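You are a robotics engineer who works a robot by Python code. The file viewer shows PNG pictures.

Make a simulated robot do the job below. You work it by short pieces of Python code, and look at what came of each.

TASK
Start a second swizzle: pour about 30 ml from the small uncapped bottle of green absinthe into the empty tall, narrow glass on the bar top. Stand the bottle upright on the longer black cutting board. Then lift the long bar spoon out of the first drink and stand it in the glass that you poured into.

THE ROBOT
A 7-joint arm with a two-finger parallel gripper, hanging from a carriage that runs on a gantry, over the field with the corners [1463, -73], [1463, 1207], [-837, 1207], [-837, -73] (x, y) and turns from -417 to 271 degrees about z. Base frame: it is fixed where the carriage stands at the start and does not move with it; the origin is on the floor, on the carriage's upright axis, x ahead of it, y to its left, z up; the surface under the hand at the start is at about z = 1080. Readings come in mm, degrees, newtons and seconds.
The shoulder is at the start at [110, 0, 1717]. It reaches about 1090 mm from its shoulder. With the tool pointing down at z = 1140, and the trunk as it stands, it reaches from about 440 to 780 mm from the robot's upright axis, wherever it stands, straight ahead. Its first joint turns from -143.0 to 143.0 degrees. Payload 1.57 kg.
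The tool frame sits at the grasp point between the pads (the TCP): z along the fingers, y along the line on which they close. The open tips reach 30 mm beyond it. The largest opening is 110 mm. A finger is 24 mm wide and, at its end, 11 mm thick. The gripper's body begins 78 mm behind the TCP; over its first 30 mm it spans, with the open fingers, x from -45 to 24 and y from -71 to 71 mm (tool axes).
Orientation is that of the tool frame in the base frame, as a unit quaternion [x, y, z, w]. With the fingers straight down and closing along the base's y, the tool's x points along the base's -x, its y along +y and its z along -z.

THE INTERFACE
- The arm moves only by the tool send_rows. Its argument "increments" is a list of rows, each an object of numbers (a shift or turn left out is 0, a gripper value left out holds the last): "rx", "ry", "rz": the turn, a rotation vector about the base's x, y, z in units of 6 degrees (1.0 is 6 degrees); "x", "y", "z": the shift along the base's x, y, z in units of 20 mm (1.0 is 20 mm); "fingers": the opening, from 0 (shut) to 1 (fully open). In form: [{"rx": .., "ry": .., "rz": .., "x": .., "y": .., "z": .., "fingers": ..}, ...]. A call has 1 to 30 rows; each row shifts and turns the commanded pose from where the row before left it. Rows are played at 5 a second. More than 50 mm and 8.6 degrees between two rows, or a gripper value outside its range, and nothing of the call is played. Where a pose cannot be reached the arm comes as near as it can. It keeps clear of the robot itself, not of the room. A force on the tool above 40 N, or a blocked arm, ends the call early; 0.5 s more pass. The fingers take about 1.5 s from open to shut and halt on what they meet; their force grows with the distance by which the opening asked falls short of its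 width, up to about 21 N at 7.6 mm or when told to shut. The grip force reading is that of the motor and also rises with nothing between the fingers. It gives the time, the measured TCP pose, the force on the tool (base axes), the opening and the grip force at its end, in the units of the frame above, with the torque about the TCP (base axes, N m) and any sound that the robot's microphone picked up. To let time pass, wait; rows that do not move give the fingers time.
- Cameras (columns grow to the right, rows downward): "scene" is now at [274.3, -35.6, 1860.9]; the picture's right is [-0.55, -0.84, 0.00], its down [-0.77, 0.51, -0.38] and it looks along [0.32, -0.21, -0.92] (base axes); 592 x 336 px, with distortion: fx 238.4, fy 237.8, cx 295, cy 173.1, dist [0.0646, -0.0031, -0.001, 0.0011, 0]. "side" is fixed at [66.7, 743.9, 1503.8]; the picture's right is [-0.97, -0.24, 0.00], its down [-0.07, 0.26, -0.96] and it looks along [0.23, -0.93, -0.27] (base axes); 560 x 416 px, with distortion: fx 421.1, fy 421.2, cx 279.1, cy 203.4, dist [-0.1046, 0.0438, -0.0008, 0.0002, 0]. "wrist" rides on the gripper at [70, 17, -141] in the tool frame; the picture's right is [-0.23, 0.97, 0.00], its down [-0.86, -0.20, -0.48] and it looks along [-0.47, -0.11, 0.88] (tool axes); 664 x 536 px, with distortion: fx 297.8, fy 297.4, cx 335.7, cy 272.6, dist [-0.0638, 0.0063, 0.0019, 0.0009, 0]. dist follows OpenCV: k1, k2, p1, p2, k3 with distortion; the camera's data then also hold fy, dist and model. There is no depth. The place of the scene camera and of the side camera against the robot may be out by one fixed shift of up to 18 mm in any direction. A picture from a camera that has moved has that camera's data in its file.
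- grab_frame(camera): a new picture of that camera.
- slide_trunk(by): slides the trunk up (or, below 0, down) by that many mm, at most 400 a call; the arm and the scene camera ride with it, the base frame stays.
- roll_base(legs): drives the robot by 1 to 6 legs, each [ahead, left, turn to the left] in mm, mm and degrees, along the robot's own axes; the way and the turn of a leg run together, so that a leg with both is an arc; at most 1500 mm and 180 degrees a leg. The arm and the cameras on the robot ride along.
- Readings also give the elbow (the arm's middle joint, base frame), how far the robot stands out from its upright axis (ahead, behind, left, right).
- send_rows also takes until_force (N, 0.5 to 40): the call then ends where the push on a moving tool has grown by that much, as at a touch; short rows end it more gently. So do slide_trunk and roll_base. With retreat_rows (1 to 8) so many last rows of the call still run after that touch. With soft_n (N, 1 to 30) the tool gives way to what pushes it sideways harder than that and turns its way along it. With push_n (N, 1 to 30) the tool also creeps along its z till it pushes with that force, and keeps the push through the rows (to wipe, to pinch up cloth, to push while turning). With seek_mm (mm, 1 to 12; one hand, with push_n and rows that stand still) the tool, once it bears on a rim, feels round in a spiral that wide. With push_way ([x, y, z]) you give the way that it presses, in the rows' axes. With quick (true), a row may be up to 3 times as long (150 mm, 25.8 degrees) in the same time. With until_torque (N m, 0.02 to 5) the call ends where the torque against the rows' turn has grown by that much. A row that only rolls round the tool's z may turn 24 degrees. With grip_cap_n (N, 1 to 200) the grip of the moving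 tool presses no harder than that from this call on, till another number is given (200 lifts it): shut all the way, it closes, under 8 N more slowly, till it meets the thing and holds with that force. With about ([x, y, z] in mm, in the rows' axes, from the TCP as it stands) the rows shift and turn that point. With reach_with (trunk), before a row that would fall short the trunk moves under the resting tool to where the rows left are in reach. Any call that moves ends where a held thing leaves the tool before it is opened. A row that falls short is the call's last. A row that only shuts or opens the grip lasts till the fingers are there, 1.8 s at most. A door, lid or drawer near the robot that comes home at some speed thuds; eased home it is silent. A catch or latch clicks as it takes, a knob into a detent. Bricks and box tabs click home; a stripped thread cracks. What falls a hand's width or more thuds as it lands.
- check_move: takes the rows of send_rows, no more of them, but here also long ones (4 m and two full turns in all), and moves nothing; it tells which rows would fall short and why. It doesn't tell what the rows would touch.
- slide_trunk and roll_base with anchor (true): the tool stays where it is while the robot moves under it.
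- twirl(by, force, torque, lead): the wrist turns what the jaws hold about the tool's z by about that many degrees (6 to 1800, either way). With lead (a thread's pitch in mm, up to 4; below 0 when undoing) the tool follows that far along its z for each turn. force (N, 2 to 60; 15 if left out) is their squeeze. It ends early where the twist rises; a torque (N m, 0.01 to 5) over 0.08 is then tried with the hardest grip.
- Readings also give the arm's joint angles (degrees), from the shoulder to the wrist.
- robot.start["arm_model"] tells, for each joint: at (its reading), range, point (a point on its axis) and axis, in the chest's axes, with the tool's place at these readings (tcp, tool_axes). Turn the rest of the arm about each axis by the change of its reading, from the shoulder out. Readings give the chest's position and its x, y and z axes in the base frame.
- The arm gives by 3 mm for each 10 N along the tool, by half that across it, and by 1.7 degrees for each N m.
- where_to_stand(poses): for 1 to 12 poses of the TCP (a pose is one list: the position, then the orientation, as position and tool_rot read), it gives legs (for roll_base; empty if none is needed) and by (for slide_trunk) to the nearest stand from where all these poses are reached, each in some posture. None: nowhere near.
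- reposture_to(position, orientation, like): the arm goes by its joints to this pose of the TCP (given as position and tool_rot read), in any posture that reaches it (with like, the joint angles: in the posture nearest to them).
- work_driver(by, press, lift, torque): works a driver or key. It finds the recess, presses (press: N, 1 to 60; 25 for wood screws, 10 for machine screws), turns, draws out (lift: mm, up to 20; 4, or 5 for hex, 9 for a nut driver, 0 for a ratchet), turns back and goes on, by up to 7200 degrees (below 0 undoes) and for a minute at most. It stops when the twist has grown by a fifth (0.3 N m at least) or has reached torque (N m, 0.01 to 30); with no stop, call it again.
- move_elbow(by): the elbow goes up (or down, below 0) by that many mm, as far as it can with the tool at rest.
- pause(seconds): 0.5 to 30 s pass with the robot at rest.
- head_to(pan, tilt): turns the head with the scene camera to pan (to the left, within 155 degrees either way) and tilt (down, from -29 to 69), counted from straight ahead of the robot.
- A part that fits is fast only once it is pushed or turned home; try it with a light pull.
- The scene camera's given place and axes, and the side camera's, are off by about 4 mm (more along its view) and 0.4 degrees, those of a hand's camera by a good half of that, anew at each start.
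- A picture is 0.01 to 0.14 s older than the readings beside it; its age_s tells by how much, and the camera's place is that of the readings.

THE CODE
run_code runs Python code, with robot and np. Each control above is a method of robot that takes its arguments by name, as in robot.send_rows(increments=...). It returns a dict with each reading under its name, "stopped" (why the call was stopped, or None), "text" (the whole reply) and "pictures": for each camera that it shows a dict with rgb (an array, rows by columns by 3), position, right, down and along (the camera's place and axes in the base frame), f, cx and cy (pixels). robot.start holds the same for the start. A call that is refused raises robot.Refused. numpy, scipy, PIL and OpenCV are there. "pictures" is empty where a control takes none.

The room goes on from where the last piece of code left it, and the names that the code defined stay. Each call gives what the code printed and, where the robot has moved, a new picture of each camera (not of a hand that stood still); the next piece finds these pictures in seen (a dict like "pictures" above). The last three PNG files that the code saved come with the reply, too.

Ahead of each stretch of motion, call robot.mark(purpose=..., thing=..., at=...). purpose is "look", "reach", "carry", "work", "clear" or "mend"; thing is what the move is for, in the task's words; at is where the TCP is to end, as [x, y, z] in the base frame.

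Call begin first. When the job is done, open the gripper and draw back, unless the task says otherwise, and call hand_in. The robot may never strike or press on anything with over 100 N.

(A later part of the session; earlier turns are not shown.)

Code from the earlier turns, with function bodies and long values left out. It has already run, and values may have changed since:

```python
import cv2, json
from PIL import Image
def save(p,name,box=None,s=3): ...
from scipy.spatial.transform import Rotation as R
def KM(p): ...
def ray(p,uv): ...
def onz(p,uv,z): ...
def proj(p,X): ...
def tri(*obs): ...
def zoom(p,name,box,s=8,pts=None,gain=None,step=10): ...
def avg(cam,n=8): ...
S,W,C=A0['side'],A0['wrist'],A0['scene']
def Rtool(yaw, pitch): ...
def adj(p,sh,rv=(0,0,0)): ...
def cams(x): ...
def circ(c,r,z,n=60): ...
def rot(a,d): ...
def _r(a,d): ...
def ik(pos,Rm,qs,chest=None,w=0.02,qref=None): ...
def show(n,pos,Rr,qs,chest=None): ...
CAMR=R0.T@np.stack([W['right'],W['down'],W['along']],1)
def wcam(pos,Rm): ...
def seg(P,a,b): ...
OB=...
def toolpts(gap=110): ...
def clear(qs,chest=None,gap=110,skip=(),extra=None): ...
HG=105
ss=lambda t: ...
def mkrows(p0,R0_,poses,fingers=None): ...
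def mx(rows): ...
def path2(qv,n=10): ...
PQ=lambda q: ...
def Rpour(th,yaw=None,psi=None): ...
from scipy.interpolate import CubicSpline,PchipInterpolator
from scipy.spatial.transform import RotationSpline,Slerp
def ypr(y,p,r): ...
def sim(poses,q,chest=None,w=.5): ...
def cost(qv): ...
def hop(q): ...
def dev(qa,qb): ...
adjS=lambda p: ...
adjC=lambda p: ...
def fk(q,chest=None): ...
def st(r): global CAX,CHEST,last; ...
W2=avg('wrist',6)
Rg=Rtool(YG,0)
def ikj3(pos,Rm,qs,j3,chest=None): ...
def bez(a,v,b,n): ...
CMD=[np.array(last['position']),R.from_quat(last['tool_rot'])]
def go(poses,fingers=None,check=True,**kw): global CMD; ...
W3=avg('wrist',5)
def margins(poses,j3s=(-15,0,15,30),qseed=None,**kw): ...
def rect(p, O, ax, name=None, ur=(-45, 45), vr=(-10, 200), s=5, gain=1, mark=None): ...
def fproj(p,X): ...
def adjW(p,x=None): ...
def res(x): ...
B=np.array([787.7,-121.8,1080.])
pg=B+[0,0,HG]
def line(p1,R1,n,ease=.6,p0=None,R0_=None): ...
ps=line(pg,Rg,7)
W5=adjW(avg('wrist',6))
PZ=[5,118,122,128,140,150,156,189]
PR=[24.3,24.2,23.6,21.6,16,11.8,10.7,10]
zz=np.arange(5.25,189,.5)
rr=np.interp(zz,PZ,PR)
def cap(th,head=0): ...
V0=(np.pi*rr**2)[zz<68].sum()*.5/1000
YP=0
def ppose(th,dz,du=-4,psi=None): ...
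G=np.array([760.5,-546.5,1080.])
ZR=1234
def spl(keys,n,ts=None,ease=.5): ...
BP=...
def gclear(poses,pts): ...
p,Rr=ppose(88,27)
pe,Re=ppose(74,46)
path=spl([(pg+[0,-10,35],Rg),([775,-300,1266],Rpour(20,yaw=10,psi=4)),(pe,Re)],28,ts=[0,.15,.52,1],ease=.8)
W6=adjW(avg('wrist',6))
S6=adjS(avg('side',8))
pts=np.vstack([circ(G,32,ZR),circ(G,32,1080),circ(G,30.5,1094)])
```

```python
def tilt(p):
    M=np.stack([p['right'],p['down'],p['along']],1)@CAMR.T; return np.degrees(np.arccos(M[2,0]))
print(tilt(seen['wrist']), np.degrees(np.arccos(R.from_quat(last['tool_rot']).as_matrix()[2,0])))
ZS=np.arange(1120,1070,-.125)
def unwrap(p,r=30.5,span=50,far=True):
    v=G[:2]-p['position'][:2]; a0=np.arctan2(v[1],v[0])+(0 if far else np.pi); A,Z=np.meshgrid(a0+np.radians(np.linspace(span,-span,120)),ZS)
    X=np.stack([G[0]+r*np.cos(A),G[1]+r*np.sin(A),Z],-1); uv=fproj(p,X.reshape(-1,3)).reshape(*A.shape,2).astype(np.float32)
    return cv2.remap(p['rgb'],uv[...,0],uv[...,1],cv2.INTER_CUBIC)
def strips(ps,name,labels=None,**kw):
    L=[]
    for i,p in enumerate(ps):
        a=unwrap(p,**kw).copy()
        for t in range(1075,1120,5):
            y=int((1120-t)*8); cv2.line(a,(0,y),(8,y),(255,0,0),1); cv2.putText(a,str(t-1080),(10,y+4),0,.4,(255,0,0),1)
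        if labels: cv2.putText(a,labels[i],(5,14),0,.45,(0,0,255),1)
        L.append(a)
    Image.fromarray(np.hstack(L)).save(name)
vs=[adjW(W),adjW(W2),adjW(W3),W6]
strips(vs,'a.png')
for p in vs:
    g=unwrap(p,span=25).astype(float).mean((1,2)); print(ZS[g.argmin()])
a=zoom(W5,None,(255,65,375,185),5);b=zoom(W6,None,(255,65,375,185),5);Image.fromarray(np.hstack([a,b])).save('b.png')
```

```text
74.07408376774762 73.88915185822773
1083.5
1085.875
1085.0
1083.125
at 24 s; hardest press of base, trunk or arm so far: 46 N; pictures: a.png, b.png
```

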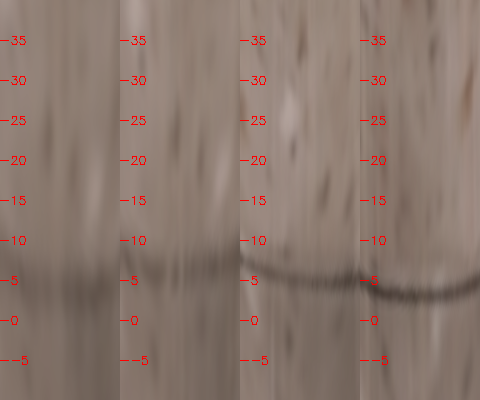

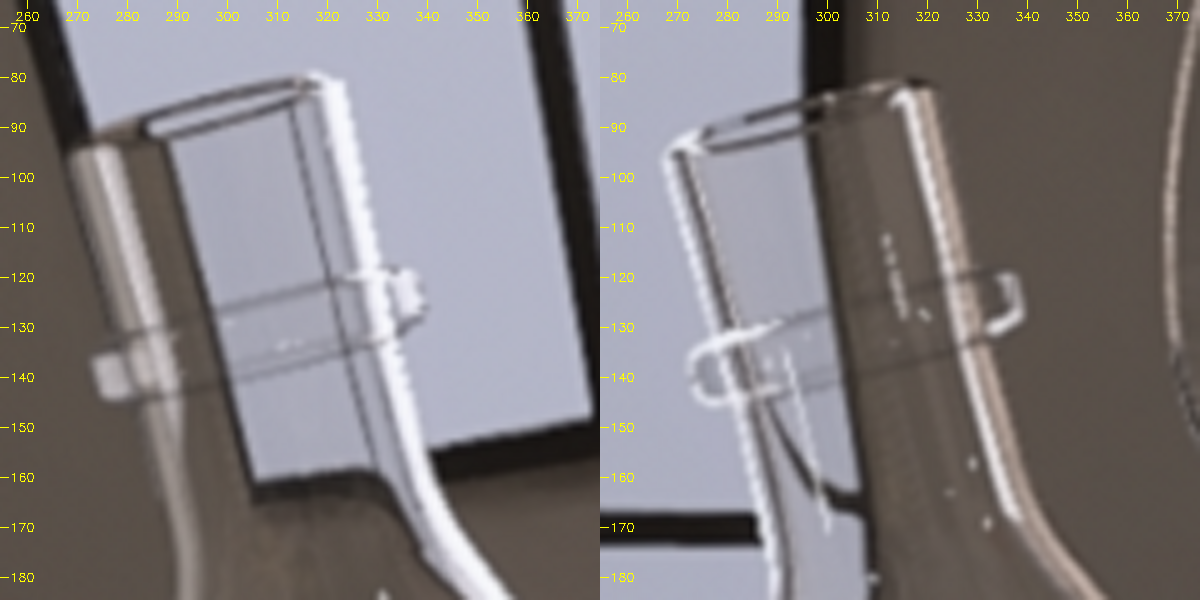

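```python
import time
def tiltpath(th0,th1,n):
    t=np.linspace(0,1,n+1)[1:]; t=.3*t+.7*ss(t)
    return [ppose(th,np.interp(th,[74,84,88],[46,30,27]),np.interp(th,[74,84],[-4,-1])) for th in th0+(th1-th0)*t]
ps=tiltpath(74,87.6,11)
robot.mark(purpose='work',thing='small uncapped bottle of green absinthe',at=[float(v) for v in ps[-1][0]])
r=go(ps); TH=87.6
FR=[(r['time'],r['pictures']['wrist'])] if r['pictures'] else []
for i in range(5):
    g=robot.grab_frame(camera='wrist'); FR.append((g.get('time'),g['pictures']['wrist']))
print([(t,round(tilt(p),2)) for t,p in FR])
strips([W6]+[adjW(p) for t,p in FR],'a.png',['0']+[str(t) for t,p in FR])
Image.fromarray(np.vstack([zoom(p,None,(250,0,664,200),2,step=50) for t,p in (FR[0],FR[2],FR[-1])])).save('b.png')
```

```text
t 26.8 stop None p [760.3, -462.8, 1257.1] q [8.5, 11.5, 22.6, 12.2, -80.3, 14.7, 18.4] F [-0.1, -0.1, -3.3] T [-0.06, -0.01, 0.02] gap 52.1 21.1 chest [-2.9, -67.3, 1653.4] -5.1 ["joints allow a turn about the tool's z of: [230.0, -190.0]"]
[(None, np.float64(87.65)), (None, np.float64(87.64)), (None, np.float64(87.64)), (None, np.float64(87.65)), (None, np.float64(87.65))]
at 29 s; hardest press of base, trunk or arm so far: 46 N; pictures: scene, wrist, side, a.png, b.png
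```

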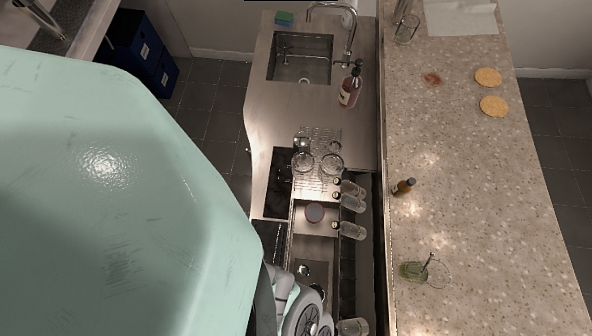

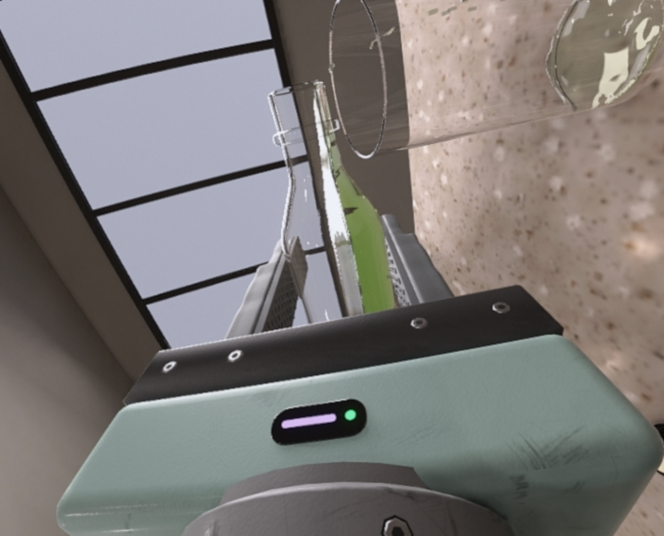

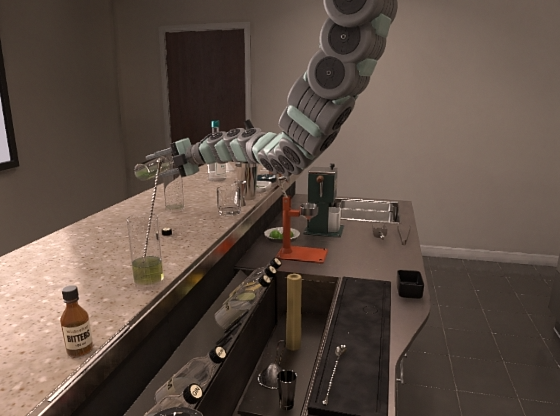

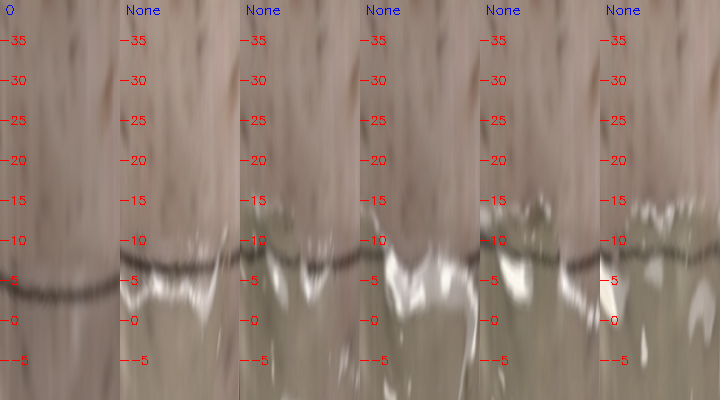

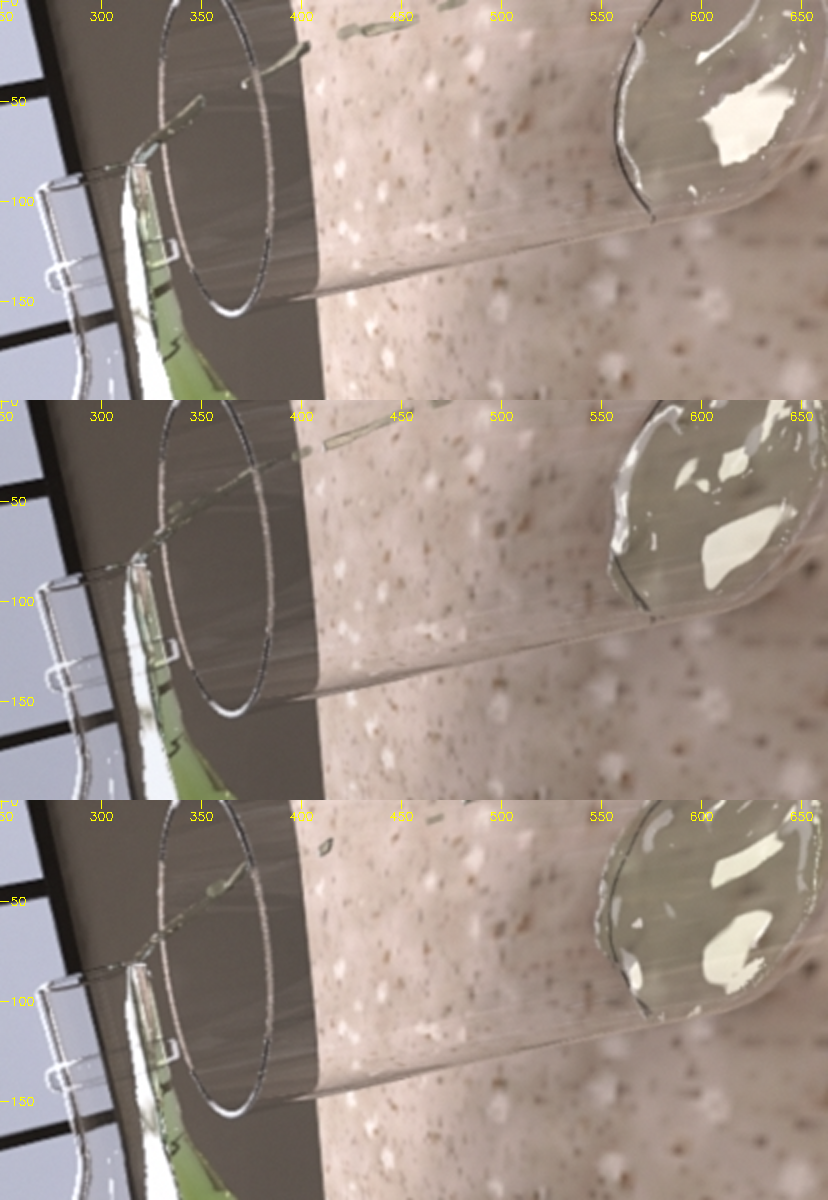

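```python
def watch(n=6):
    F=[robot.grab_frame(camera='wrist')['pictures']['wrist'] for i in range(n)]
    strips([adjW(p) for p in F],'a.png')
    Image.fromarray(np.vstack([zoom(p,None,(280,0,664,170),3,step=50) for p in (F[0],F[-1])])).save('b.png')
    return F
F2=watch(4)
S7=adjS(robot.grab_frame(camera='side')['pictures']['side'])
Image.fromarray(np.hstack([zoom(p,None,(158,190,190,218),16,gain=2,step=5) for p in (S6,S7)])).save('c.png')
```

```text
at 35 s; hardest press of base, trunk or arm so far: 46 N; pictures: a.png, b.png, c.png
```

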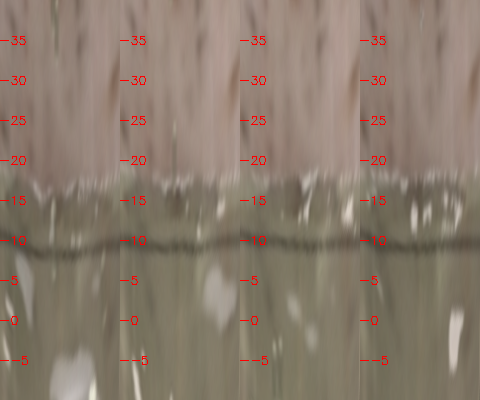

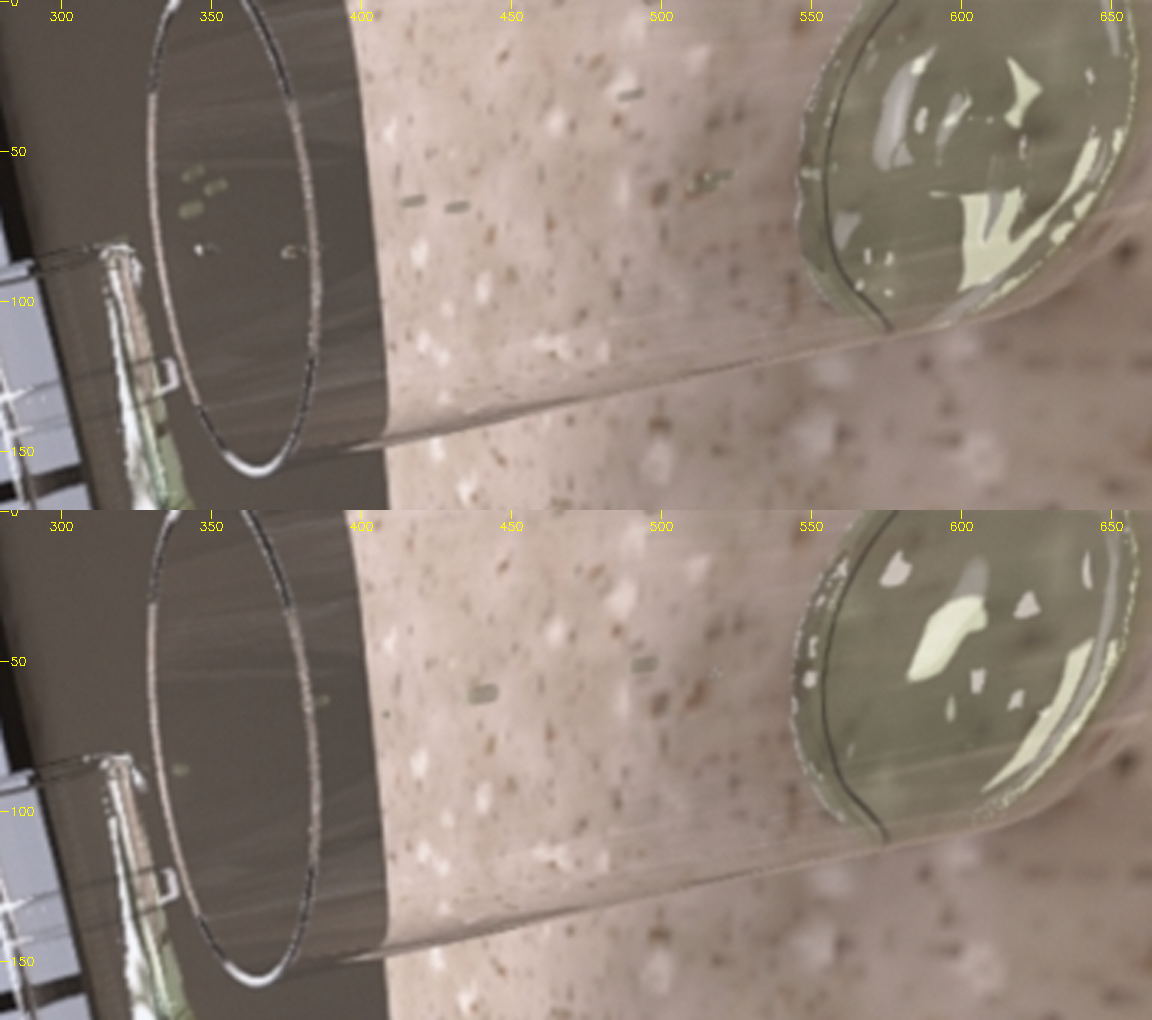

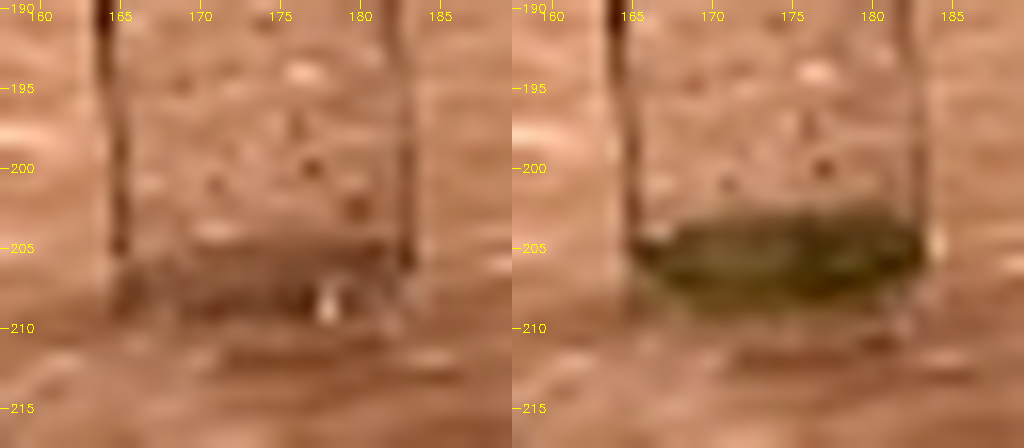

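```python
S7=adjS(avg('side',8)); W7=adjW(avg('wrist',4))
for p in (S6,S7):
    a=p['rgb'][198:214,170:177].astype(float).mean(1); print(a[:,0].round()); print((a[:,0]-a[:,1]).round(1))
print(proj(S7,[G+[0,0,10],G+[0,0,20]]))
for z in (1087,1096): c=proj(S7,circ(G,30,z)); print(z,c[:,1].min(),c[:,1].max())
strips([W6,adjW(FR[0][1]),W7],'a.png')
zoom(W7,'b.png',(520,0,664,135),8,gain=1.6,pts=proj(W7,np.vstack([circ(G,30,1097,120),circ(G,32,1080)])))
zoom(W7,'c.png',(260,0,420,170),6,gain=1.2,pts=proj(W7,circ(G,32.2,ZR)))
```

```text
[165. 168. 171. 165. 166. 162. 163. 141. 139. 138. 130. 127. 145. 149. 142. 146.]
[29.3 29.9 29.6 29.1 28.4 28.1 27.6 26.4 25.3 24.7 24.4 24.7 25.9 26.9 27.1 27.9]
[163. 167. 169. 163. 157. 132. 119. 120. 116. 107. 117. 128. 143. 148. 141. 147.]
[28.4 29.  28.7 27.9 24.4 20.1 16.7 14.1 13.  13.4 16.  20.3 24.6 26.4 27.3 27.6]
[[173.18476333 206.523381  ]
 [172.99806164 203.80879007]]
1087 204.98715294417522 209.77604491130128
1096 202.58927372190374 207.2925681010852
at 42 s; hardest press of base, trunk or arm so far: 46 N; pictures: a.png, b.png, c.png
```

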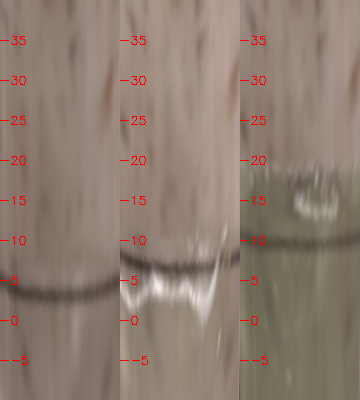

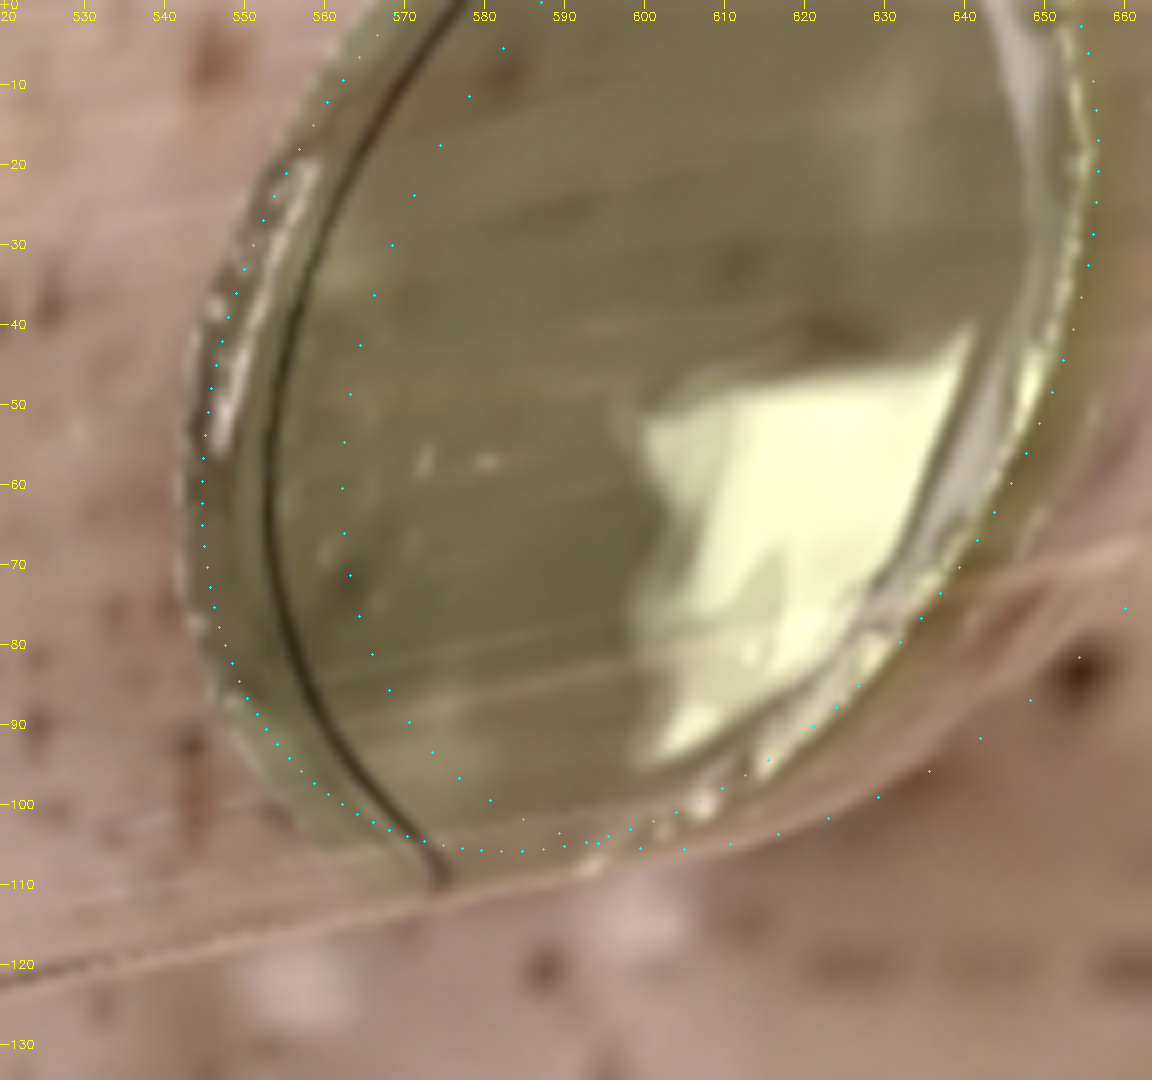

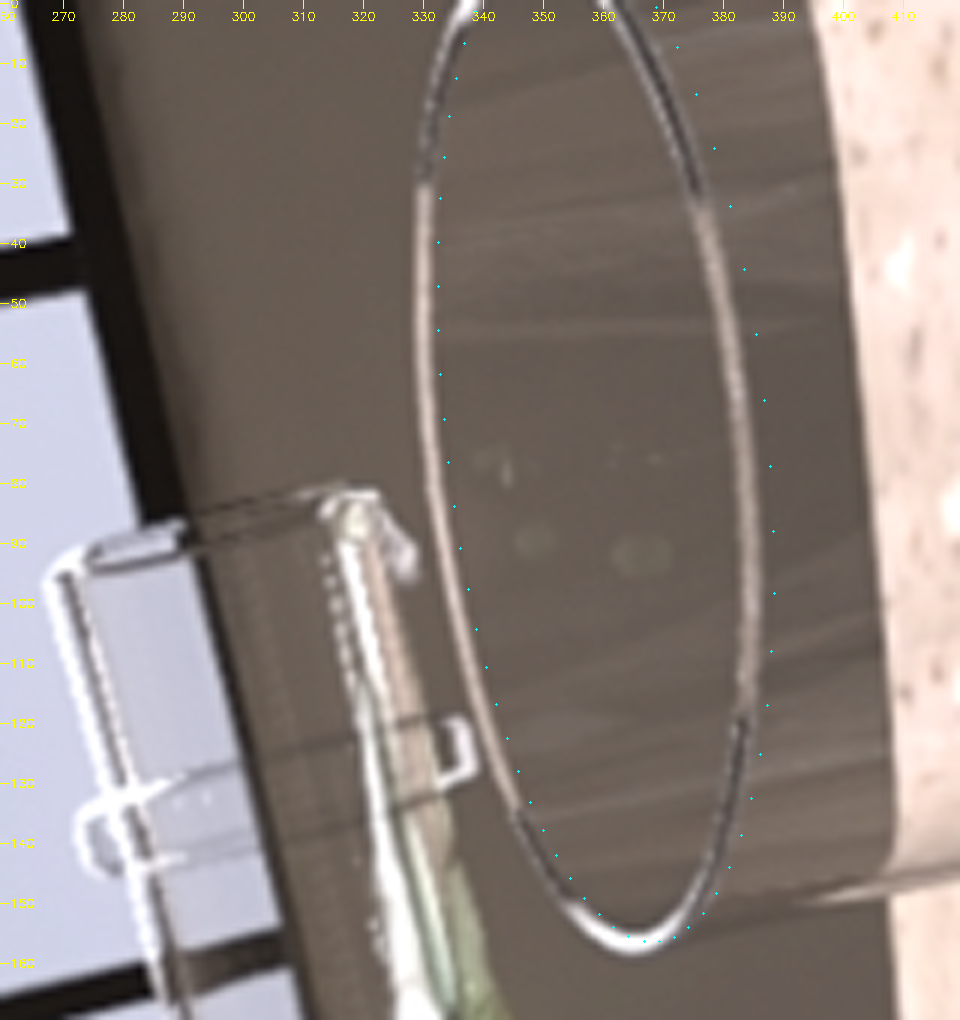

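```python
from scipy.optimize import brentq
TC=adjW(wcam(np.zeros(3),np.eye(3)))   # camera in the tool frame
def outline(th,V,psi=16,off=(0,0,0)):
    h=brentq(lambda h:cap(th,h)-V,-200,30); t=np.radians(th)
    up=Rpour(th,psi=psi).inv().apply([0,0,1]); e1=np.array([0,up[1],up[2]]);e1/=np.linalg.norm(e1); e2=np.cross([1,0,0],e1)
    z=zz[::4];r_=rr[::4]; d=((189-z)*np.cos(t)+h)/np.sin(t)-10; ok=np.abs(d)<r_; w=np.sqrt(r_[ok]**2-d[ok]**2)
    base=np.outer(z[ok]-105,[1,0,0])+np.outer(d[ok],e1)+off
    return np.vstack([base+np.outer(w,e2),base-np.outer(w,e2)])
a=zoom(W6,None,(310,130,405,320),6,pts=fproj(TC,outline(73.8,V0)))
b=zoom(W7,None,(310,130,405,320),6,pts=fproj(TC,outline(87.5,V0-25)))
Image.fromarray(np.hstack([a,b])).save('a.png')
for th,Vs in ((73.8,(V0,V0-10)),(87.5,(V0-25,V0-35))):
    for V in Vs:
        c=fproj(TC,outline(th,V)); n=len(c)//2
        print(th,round(V),[[round(float(np.interp(v,k[::-1,1],k[::-1,0])),1) for v in (230,260,300)] for k in (c[:n],c[n:])])
for p in (W6,W7):
    for v in (230,260,300): print(v,p['rgb'][v-1:v+2,325:380,2].mean(0).round().astype(int).tolist())
```

```text
73.8 117 [[370.4, 371.0, 368.9], [345.7, 342.6, 339.7]]
73.8 107 [[372.8, 373.5, 371.7], [349.2, 345.6, 342.2]]
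87.5 92 [[354.0, 360.7, 367.4], [334.2, 340.1, 348.0]]
87.5 82 [[357.0, 363.5, 370.0], [336.8, 342.6, 350.3]]
230 [79, 79, 78, 77, 77, 79, 80, 80, 79, 80, 81, 81, 80, 80, 80, 80, 77, 74, 117, 199, 238, 245, 244, 243, 242, 241, 240, 240, 238, 237, 236, 235, 233, 230, 228, 227, 224, 223, 218, 222, 223, 220, 216, 210, 199, 164, 109, 102, 105, 106, 107, 108, 109, 110, 110]
260 [74, 74, 74, 74, 75, 76, 78, 79, 80, 79, 78, 78, 80, 79, 77, 72, 103, 164, 198, 192, 183, 181, 179, 182, 188, 209, 233, 238, 237, 235, 234, 232, 231, 230, 228, 228, 226, 226, 224, 198, 139, 103, 100, 100, 101, 115, 93, 99, 133, 151, 123, 101, 98, 101, 103]
300 [68, 69, 70, 71, 71, 72, 72, 71, 72, 72, 72, 72, 77, 92, 103, 100, 113, 126, 129, 128, 130, 127, 117, 120, 122, 121, 119, 114, 111, 111, 110, 110, 108, 107, 106, 106, 105, 104, 104, 105, 105, 105, 104, 87, 78, 97, 67, 65, 85, 92, 93, 88, 59, 27, 32]
230 [52, 59, 66, 71, 70, 103, 184, 227, 228, 243, 248, 249, 250, 250, 249, 250, 250, 250, 250, 250, 250, 250, 250, 248, 234, 205, 183, 130, 95, 87, 82, 80, 78, 77, 75, 72, 70, 69, 69, 68, 69, 70, 71, 72, 73, 77, 80, 80, 80, 82, 84, 86, 88, 88, 91]
260 [183, 179, 140, 79, 49, 47, 48, 53, 59, 61, 63, 68, 116, 187, 212, 183, 155, 152, 152, 150, 148, 147, 147, 146, 143, 142, 140, 142, 145, 147, 144, 145, 153, 167, 141, 91, 65, 62, 62, 64, 63, 63, 65, 65, 65, 64, 64, 65, 66, 69, 73, 75, 76, 76, 78]
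300 [182, 182, 181, 181, 182, 181, 181, 181, 181, 182, 182, 179, 151, 95, 52, 43, 45, 52, 56, 56, 68, 106, 135, 140, 149, 154, 153, 150, 144, 139, 139, 142, 142, 141, 140, 138, 137, 140, 147, 146, 127, 123, 89, 67, 61, 61, 60, 60, 62, 63, 65, 65, 63, 62, 62]
at 42 s; hardest press of base, trunk or arm so far: 46 N; pictures: a.png
```

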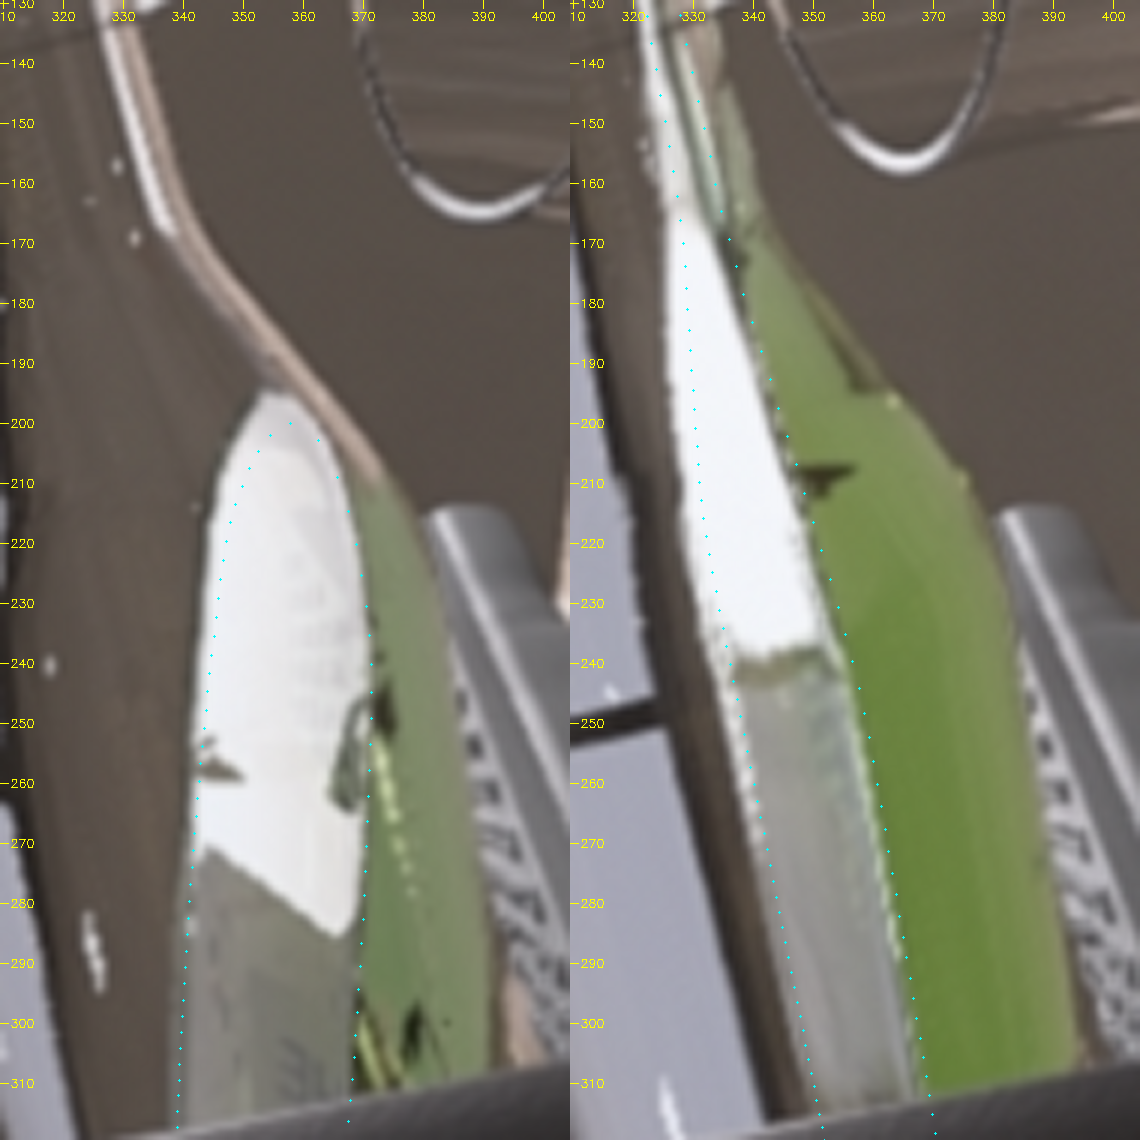

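```python
ps=[ppose(87.9,27,-1.5),ppose(88.2,27,-2)]
robot.mark(purpose='work',thing='small uncapped bottle of green absinthe',at=[float(v) for v in ps[-1][0]])
r=go(ps,check=False); TH=88.2
def gauge(p):
    a=unwrap(p,span=30).astype(float).mean(1); rg=a[:,0]-a[:,1]; hi=rg[(ZS>1108)].mean(); lo=rg[(ZS>1084)&(ZS<1094)].mean()
    e=ZS[np.argmax(rg<(hi+lo)/2)]; m=(ZS>1083)&(ZS<1096); return round(e-1080,1),round(ZS[m][a[m].mean(1).argmin()]-1080,1)
print(gauge(W7))
F3=watch(8); print(tilt(F3[-1]),[gauge(adjW(p)) for p in F3])
```

```text
t 42.8 stop None p [761.3, -461.1, 1256.9] q [8.1, 11.4, 22.9, 12.2, -80.1, 14.7, 19.5] F [0.2, -0.8, -2.5] T [-0.06, 0.02, 0.01] gap 52.1 20.7 chest [-2.9, -67.3, 1653.4] -5.1 ["joints allow a turn about the tool's z of: [180.0, -190.0]"]
(np.float64(18.4), np.float64(9.5))
88.37138978345256 [(np.float64(17.1), np.float64(8.1)), (np.float64(17.5), np.float64(7.8)), (np.float64(17.4), np.float64(8.1)), (np.float64(17.5), np.float64(8.1)), (np.float64(17.4), np.float64(8.1)), (np.float64(17.6), np.float64(8.5)), (np.float64(17.5), np.float64(8.4)), (np.float64(18.0), np.float64(8.4))]
at 46 s; hardest press of base, trunk or arm so far: 46 N; pictures: scene, wrist, side, a.png, b.png
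```

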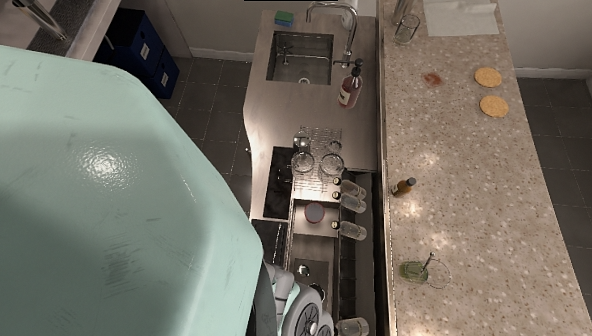

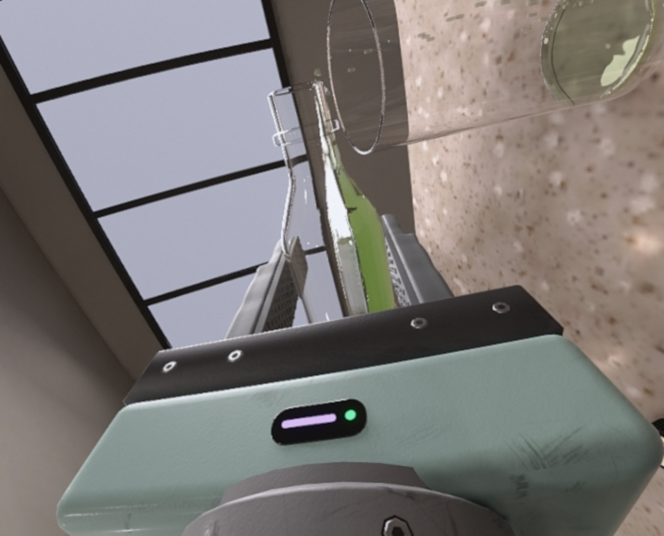

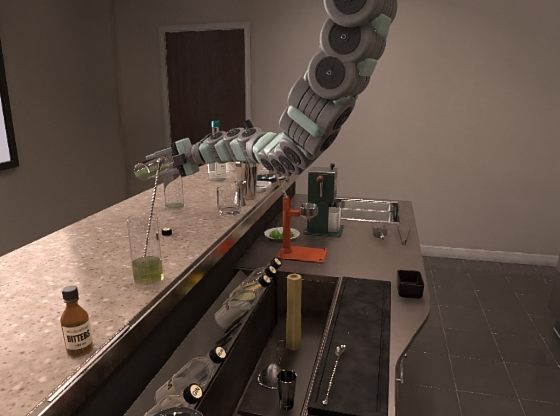

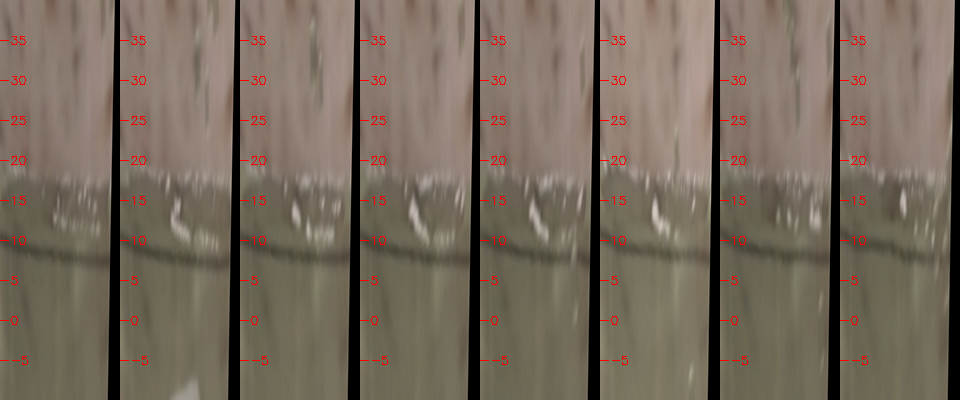

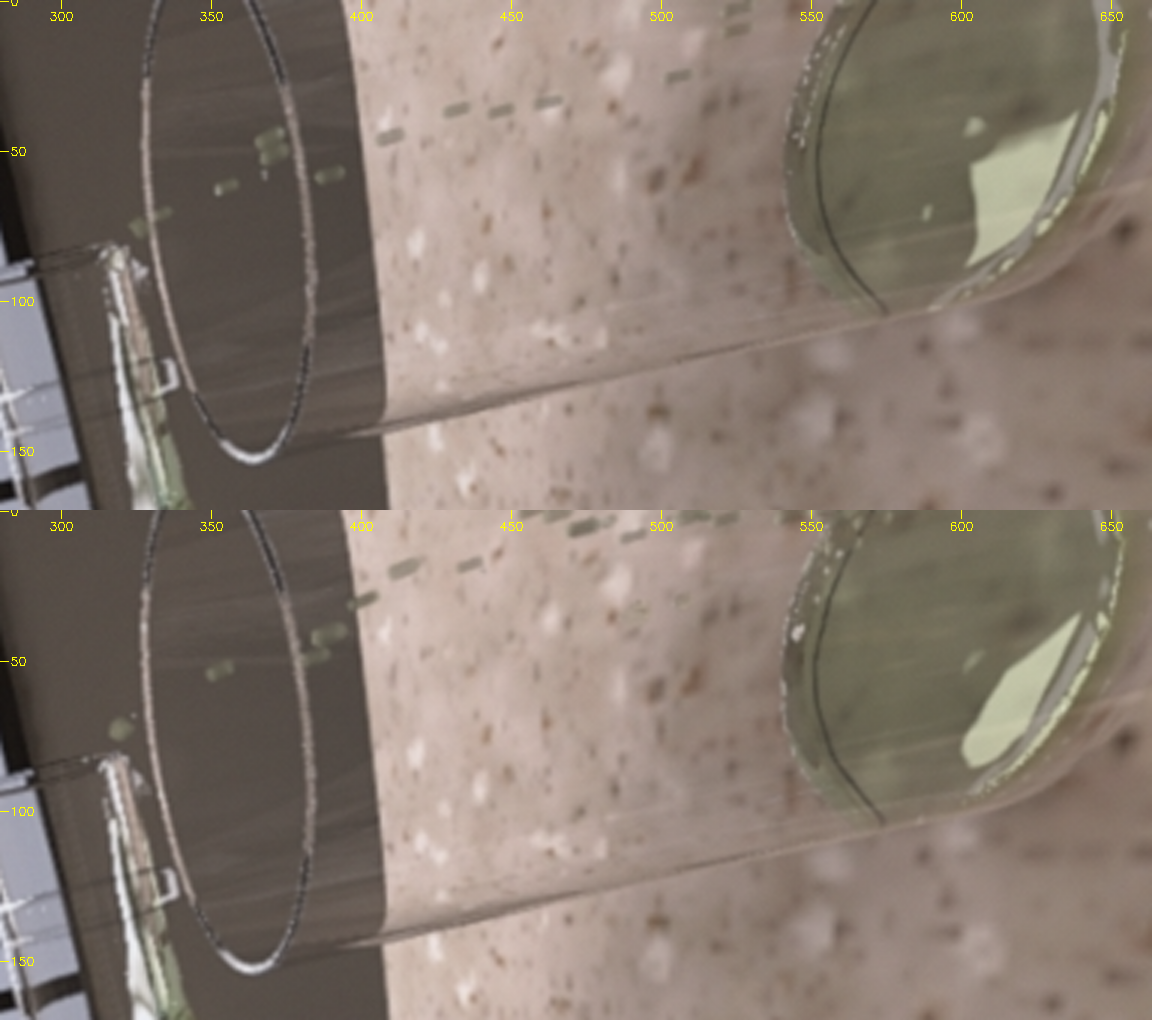

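```python
gs=[]
for i in range(14):
    p=robot.grab_frame(camera='wrist')['pictures']['wrist']; gs.append(gauge(adjW(p)))
    if len(gs)>2 and np.mean([g[0] for g in gs[-3:]])>19.1: break
print([(float(a),float(b)) for a,b in gs])
W8=adjW(p)
S8=adjS(avg('side',3))
a=S8['rgb'][198:214,170:177].astype(float).mean(1); print(a[:,0].round()); print((a[:,0]-a[:,1]).round(1))
for v in (230,260,300): print(v,W8['rgb'][v-1:v+2,325:380,2].mean(0).round().astype(int).tolist())
zoom(W8,'a.png',(280,0,664,170),3,step=50)
```

```text
[(20.5, 8.8), (20.5, 8.9), (20.5, 8.9)]
[164. 166. 168. 158. 133. 121. 121. 122. 116. 113. 124. 130. 142. 147. 141. 146.]
[28.9 28.9 27.7 24.3 19.3 15.3 14.3 13.4 13.3 14.  17.  20.9 24.  25.9 27.1 28. ]
230 [52, 57, 68, 73, 73, 95, 144, 168, 223, 253, 255, 253, 237, 236, 252, 255, 254, 255, 255, 255, 255, 255, 255, 255, 238, 191, 161, 106, 82, 87, 85, 83, 82, 80, 78, 76, 73, 72, 71, 72, 72, 74, 74, 75, 76, 81, 83, 83, 84, 86, 88, 91, 92, 92, 95]
260 [190, 192, 184, 121, 62, 50, 50, 53, 59, 64, 72, 109, 157, 151, 134, 166, 177, 161, 155, 154, 154, 153, 150, 148, 149, 152, 153, 153, 149, 147, 146, 152, 154, 115, 62, 51, 64, 68, 67, 67, 67, 67, 67, 67, 69, 68, 68, 68, 69, 72, 76, 79, 79, 81, 83]
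300 [190, 190, 189, 189, 189, 188, 188, 189, 189, 189, 189, 190, 183, 142, 82, 50, 46, 50, 54, 56, 68, 92, 99, 102, 133, 160, 161, 158, 156, 151, 150, 152, 148, 147, 148, 146, 143, 142, 149, 154, 125, 70, 51, 62, 68, 66, 64, 64, 64, 66, 67, 66, 66, 65, 65]
at 50 s; hardest press of base, trunk or arm so far: 46 N; pictures: a.png
```

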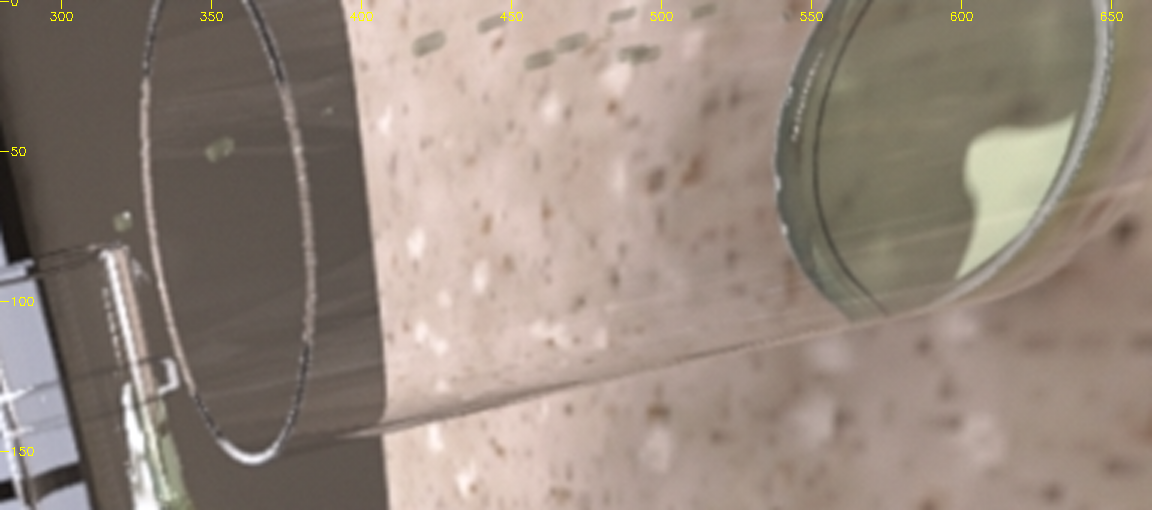

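```python
ps=[ppose(th,np.interp(th,[74,84,88],[46,31,27]),np.interp(th,[74,84],[-4,-2])) for th in (86,82,78,75,74)]
r=go(ps,check=False)
W9=adjW(avg('wrist',3)); S9=adjS(avg('side',6)); W9=adjW(avg('wrist',6)); print(tilt(W9),tilt(W6),gauge(W9))
a=zoom(W6,None,(310,130,405,320),6,pts=fproj(TC,outline(73.8,V0)))
b=zoom(W9,None,(310,130,405,320),6,pts=fproj(TC,outline(73.8,V0-30)))
Image.fromarray(np.hstack([a,b])).save('a.png')
for V in (V0,V0-20,V0-30,V0-40):
    c=fproj(TC,outline(73.8,V)); n=len(c)//2
    print(round(V0-V),round(c[:,1].min(),1),[[round(float(np.interp(v,k[::-1,1],k[::-1,0])),1) for v in (260,300)] for k in (c[:n],c[n:])])
for v in (260,300): print(v,W9['rgb'][v-1:v+2,340:385,2].mean(0).round().astype(int).tolist())
a=S9['rgb'][198:214,170:177].astype(float).mean(1); print(a[:,0].round()); print((a[:,0]-a[:,1]).round(1))
zoom(W9,'b.png',(240,0,664,330),3,gain=1.3,step=20)
```

```text
t 51.2 stop None p [759.8, -462.4, 1256.5] q [7.4, 10.4, 22.7, 13.4, -83.3, 12.5, 10.9] F [-0.4, 0.1, -3.6] T [-0.08, 0.01, 0.0] gap 52.1 20.4 chest [-2.8, -67.3, 1653.3] -5.1 ["joints allow a turn about the tool's z of: [180.0, -190.0]"]
74.29432216836233 74.19533894137284 (np.float64(22.4), np.float64(10.8))
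0 199.9 [[371.0, 368.9], [342.6, 339.7]]
20 208.4 [[375.9, 374.4], [348.7, 344.8]]
30 212.3 [[378.1, 377.1], [352.0, 347.4]]
40 218.0 [[380.1, 379.7], [355.6, 350.3]]
260 [78, 78, 80, 83, 84, 84, 81, 81, 80, 75, 86, 150, 219, 244, 246, 243, 242, 240, 238, 238, 236, 234, 232, 230, 228, 226, 224, 223, 222, 222, 220, 217, 209, 206, 204, 204, 206, 201, 170, 124, 104, 98, 96, 99, 114]
300 [78, 78, 76, 74, 75, 89, 98, 101, 124, 130, 121, 116, 126, 133, 137, 135, 126, 116, 113, 113, 112, 108, 107, 110, 109, 109, 107, 106, 106, 107, 109, 108, 111, 109, 97, 90, 83, 87, 92, 93, 96, 97, 101, 88, 58]
[163. 166. 168. 158. 135. 120. 122. 122. 114. 113. 124. 130. 143. 148. 142. 146.]
[29.1 29.1 28.1 25.  20.  16.1 14.6 13.4 12.7 13.4 16.6 21.1 24.3 26.1 27.1 27.7]
at 51 s; hardest press of base, trunk or arm so far: 46 N; pictures: scene, wrist, side, a.png, b.png
```

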